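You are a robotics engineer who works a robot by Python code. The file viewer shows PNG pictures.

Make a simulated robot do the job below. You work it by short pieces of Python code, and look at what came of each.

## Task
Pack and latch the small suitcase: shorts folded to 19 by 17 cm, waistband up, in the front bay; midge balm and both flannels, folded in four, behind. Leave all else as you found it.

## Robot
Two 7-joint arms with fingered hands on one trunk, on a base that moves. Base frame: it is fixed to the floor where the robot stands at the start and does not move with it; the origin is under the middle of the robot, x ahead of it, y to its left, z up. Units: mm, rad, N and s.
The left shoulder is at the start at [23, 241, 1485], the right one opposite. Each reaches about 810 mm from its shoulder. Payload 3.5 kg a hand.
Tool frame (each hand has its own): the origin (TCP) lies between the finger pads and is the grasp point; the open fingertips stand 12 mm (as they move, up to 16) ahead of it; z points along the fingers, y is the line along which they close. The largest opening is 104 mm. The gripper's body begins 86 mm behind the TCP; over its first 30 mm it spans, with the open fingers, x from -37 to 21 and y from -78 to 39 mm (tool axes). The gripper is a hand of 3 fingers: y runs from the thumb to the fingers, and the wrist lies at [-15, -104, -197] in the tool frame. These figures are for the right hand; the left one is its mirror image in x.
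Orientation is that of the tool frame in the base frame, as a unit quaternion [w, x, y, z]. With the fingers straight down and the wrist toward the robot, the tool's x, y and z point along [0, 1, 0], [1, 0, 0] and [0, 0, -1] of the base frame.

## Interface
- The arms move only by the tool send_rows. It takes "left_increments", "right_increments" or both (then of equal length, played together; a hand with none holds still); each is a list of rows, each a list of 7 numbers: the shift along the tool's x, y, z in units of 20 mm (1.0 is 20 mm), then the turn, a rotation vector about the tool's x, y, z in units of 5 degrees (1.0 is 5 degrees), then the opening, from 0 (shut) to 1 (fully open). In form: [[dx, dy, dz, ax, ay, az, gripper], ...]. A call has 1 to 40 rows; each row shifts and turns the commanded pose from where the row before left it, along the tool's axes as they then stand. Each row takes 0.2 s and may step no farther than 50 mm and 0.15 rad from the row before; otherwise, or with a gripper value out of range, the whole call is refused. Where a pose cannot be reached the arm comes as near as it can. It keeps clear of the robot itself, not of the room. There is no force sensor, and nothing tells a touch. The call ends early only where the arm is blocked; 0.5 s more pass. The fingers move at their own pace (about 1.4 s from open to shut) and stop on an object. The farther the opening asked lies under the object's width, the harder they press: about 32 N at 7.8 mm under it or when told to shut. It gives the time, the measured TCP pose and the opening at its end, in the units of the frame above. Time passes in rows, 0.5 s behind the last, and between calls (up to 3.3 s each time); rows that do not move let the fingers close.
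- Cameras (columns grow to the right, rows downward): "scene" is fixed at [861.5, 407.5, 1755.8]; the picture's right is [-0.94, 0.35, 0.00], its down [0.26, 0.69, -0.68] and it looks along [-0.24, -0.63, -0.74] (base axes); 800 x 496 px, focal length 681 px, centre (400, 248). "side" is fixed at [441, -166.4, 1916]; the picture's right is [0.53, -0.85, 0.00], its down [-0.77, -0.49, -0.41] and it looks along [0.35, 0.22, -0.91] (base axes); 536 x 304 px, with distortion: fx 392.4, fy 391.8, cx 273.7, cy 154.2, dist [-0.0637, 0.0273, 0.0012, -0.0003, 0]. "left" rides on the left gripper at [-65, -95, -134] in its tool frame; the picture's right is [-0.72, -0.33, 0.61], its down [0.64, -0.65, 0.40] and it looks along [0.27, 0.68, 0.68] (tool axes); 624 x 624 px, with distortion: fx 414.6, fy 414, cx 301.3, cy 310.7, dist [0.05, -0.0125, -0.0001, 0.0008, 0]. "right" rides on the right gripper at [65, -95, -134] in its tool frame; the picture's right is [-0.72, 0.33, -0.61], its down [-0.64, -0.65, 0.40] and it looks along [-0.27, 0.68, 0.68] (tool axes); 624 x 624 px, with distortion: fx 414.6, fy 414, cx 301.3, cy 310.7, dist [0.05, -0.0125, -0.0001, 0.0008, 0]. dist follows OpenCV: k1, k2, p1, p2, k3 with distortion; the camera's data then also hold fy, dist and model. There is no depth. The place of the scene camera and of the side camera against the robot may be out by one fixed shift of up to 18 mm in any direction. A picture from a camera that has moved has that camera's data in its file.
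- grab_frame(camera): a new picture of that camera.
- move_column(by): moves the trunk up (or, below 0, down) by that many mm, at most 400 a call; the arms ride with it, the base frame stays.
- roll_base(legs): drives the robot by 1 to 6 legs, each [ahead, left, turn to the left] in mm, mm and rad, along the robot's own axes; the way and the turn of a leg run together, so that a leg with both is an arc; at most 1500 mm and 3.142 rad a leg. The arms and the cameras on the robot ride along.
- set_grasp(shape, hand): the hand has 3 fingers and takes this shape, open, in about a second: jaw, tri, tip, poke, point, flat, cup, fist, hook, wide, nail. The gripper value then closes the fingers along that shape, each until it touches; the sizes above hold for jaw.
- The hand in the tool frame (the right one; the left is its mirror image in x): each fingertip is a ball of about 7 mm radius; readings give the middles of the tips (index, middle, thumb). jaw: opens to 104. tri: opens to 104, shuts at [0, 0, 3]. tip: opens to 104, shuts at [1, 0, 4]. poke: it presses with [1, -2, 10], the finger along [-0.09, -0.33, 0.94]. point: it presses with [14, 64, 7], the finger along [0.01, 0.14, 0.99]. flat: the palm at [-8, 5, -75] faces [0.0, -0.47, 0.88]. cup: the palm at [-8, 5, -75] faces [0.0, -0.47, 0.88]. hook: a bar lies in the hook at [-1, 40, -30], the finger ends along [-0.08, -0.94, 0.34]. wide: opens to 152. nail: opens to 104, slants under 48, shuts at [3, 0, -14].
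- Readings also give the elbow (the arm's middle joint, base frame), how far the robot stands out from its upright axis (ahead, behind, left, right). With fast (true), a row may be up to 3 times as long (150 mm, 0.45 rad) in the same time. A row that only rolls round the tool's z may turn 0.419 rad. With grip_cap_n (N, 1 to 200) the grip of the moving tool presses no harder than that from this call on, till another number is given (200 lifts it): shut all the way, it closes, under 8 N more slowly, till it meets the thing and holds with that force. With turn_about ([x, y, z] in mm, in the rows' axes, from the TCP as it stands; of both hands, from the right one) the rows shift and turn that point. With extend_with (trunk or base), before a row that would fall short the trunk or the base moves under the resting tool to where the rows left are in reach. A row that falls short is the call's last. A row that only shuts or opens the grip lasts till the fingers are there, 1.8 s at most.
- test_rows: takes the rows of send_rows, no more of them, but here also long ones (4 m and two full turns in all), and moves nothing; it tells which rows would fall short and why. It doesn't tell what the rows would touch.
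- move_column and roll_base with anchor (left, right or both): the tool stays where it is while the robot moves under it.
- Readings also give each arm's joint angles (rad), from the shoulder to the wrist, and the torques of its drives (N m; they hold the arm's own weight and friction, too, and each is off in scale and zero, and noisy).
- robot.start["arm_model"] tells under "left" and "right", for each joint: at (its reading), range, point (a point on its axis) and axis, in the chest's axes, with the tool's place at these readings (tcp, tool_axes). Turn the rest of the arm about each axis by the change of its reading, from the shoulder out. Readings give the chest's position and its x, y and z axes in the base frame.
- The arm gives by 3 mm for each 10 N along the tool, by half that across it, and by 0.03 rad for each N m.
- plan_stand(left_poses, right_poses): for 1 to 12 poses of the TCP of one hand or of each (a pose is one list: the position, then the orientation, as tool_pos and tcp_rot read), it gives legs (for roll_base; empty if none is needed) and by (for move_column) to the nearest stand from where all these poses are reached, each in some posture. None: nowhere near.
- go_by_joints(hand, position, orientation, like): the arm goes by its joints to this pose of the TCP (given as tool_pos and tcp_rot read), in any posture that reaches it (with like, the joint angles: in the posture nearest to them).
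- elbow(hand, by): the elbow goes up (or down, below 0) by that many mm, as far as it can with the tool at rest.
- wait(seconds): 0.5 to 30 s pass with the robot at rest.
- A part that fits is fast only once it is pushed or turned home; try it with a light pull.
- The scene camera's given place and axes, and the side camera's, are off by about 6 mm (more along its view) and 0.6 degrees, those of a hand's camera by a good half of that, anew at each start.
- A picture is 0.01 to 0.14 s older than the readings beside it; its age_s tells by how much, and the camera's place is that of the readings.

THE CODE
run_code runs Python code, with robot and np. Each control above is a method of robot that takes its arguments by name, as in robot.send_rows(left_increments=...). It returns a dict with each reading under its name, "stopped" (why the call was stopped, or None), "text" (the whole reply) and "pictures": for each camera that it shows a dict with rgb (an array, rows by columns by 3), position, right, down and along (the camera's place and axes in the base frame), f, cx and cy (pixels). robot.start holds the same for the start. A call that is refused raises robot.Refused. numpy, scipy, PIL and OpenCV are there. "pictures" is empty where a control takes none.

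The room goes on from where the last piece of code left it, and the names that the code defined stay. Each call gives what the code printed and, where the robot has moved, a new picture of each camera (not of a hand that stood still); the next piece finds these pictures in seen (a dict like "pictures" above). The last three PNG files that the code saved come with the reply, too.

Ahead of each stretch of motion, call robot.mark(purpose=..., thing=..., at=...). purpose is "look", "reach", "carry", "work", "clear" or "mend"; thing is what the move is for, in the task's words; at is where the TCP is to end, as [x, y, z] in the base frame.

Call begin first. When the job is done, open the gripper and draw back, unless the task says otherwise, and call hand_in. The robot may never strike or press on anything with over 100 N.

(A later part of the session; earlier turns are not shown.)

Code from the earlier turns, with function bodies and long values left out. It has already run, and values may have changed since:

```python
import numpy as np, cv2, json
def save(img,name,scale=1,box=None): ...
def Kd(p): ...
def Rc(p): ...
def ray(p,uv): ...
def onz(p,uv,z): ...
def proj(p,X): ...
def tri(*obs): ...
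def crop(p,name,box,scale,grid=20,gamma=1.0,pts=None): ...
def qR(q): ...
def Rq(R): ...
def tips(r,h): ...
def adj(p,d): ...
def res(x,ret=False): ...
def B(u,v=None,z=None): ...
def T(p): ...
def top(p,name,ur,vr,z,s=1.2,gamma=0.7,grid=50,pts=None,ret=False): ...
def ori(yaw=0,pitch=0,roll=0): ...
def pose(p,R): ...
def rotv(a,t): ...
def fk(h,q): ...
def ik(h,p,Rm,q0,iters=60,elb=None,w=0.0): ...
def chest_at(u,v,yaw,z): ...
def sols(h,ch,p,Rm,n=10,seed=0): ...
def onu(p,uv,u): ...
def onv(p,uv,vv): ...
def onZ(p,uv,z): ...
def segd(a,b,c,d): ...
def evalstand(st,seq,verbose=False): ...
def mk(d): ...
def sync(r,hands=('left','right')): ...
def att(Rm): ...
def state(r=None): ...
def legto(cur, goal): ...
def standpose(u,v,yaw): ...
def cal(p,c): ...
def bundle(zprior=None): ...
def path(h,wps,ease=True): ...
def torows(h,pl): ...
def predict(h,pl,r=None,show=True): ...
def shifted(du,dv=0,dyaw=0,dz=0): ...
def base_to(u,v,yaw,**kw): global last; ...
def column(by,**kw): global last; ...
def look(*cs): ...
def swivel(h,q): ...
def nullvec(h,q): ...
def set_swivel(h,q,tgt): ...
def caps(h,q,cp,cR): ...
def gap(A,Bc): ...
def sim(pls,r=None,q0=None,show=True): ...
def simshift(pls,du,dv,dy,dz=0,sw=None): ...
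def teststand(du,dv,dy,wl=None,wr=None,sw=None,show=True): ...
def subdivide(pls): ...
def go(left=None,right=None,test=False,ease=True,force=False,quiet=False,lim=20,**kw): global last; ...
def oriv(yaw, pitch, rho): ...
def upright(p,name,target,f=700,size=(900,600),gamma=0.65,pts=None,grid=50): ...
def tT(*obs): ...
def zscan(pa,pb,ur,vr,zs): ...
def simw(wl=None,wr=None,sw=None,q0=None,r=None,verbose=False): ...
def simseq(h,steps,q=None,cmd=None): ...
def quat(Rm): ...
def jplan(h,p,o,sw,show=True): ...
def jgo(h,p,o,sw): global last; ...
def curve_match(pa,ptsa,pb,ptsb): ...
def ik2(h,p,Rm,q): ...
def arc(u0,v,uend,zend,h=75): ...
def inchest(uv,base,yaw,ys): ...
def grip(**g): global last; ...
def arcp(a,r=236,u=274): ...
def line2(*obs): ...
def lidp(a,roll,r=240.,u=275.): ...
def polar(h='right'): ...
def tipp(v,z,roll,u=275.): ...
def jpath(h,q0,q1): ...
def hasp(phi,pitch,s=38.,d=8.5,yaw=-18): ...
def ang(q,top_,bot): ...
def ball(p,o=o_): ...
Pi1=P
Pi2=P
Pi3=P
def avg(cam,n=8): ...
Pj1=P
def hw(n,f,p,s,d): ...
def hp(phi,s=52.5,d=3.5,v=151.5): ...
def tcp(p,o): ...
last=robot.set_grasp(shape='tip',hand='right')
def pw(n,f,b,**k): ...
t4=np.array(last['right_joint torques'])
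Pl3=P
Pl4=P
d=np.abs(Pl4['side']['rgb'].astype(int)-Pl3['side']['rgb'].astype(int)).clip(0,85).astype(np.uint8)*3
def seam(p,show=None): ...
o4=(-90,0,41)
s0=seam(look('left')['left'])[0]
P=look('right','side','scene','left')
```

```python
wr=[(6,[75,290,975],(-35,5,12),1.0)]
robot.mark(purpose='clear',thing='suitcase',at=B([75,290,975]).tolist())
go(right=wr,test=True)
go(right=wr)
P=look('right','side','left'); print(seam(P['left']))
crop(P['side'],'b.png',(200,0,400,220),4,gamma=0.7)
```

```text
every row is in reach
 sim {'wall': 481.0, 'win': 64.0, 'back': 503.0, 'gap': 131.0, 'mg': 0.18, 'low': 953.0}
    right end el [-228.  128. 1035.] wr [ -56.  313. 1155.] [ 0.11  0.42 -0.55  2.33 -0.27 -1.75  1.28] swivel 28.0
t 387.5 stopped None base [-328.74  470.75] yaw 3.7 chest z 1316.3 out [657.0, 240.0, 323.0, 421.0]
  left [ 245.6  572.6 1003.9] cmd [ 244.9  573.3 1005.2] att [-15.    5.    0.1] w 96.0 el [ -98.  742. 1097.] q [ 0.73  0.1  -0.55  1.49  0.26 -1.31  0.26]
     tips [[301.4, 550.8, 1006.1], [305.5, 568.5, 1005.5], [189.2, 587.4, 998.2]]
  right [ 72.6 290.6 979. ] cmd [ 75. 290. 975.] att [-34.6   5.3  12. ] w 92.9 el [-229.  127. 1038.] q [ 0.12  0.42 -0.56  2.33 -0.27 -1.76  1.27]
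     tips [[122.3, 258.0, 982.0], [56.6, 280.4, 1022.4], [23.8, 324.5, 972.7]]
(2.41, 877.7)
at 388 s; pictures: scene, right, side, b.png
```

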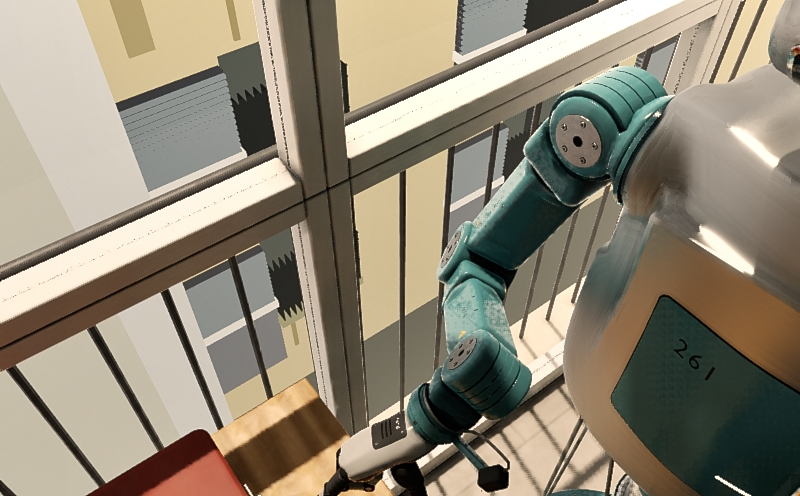

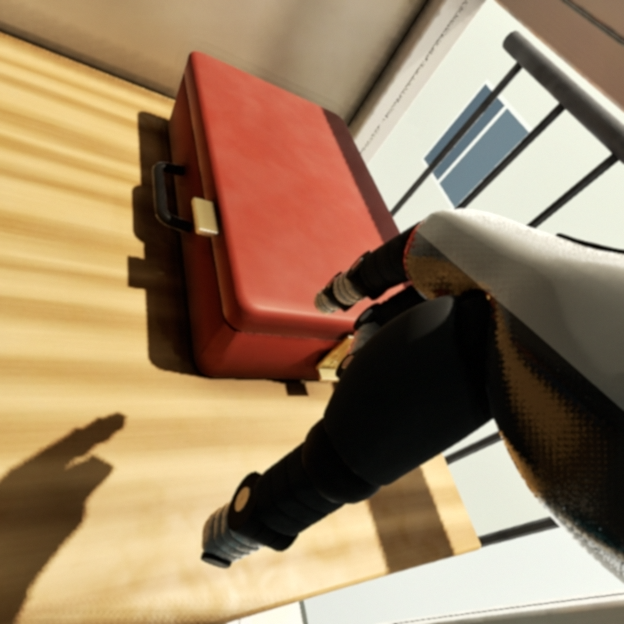

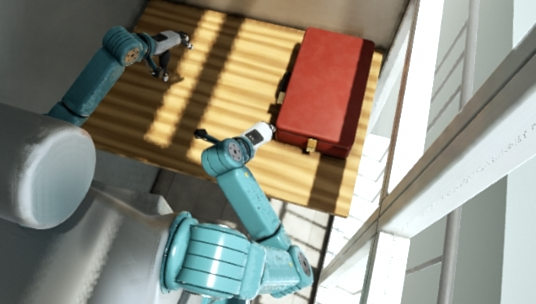

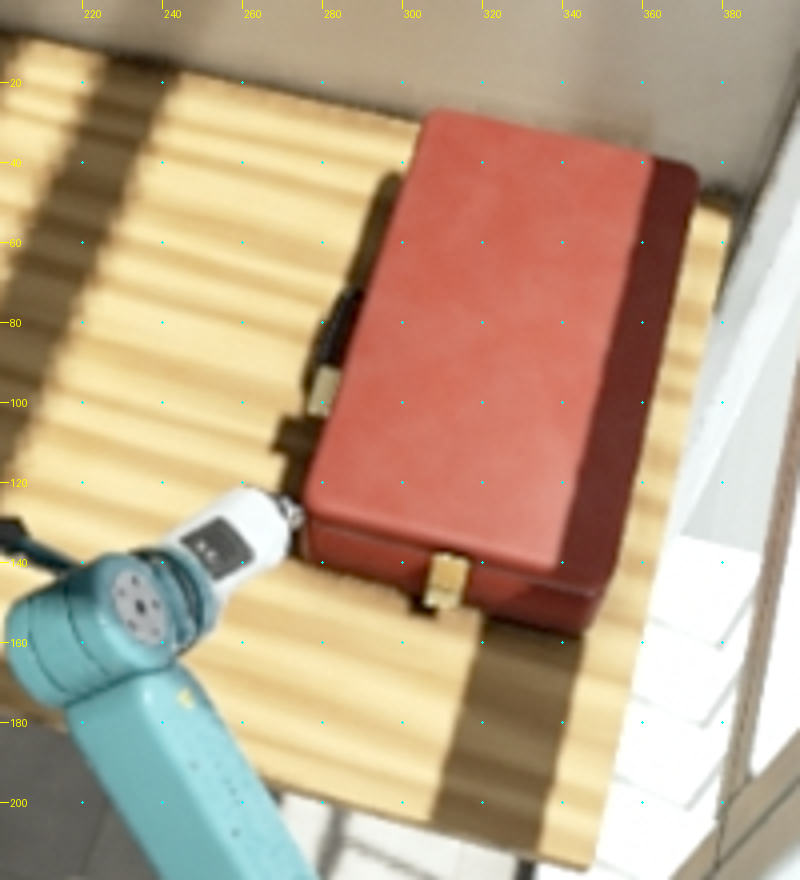

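Request:
hand_in()

```text
Handed in.
```

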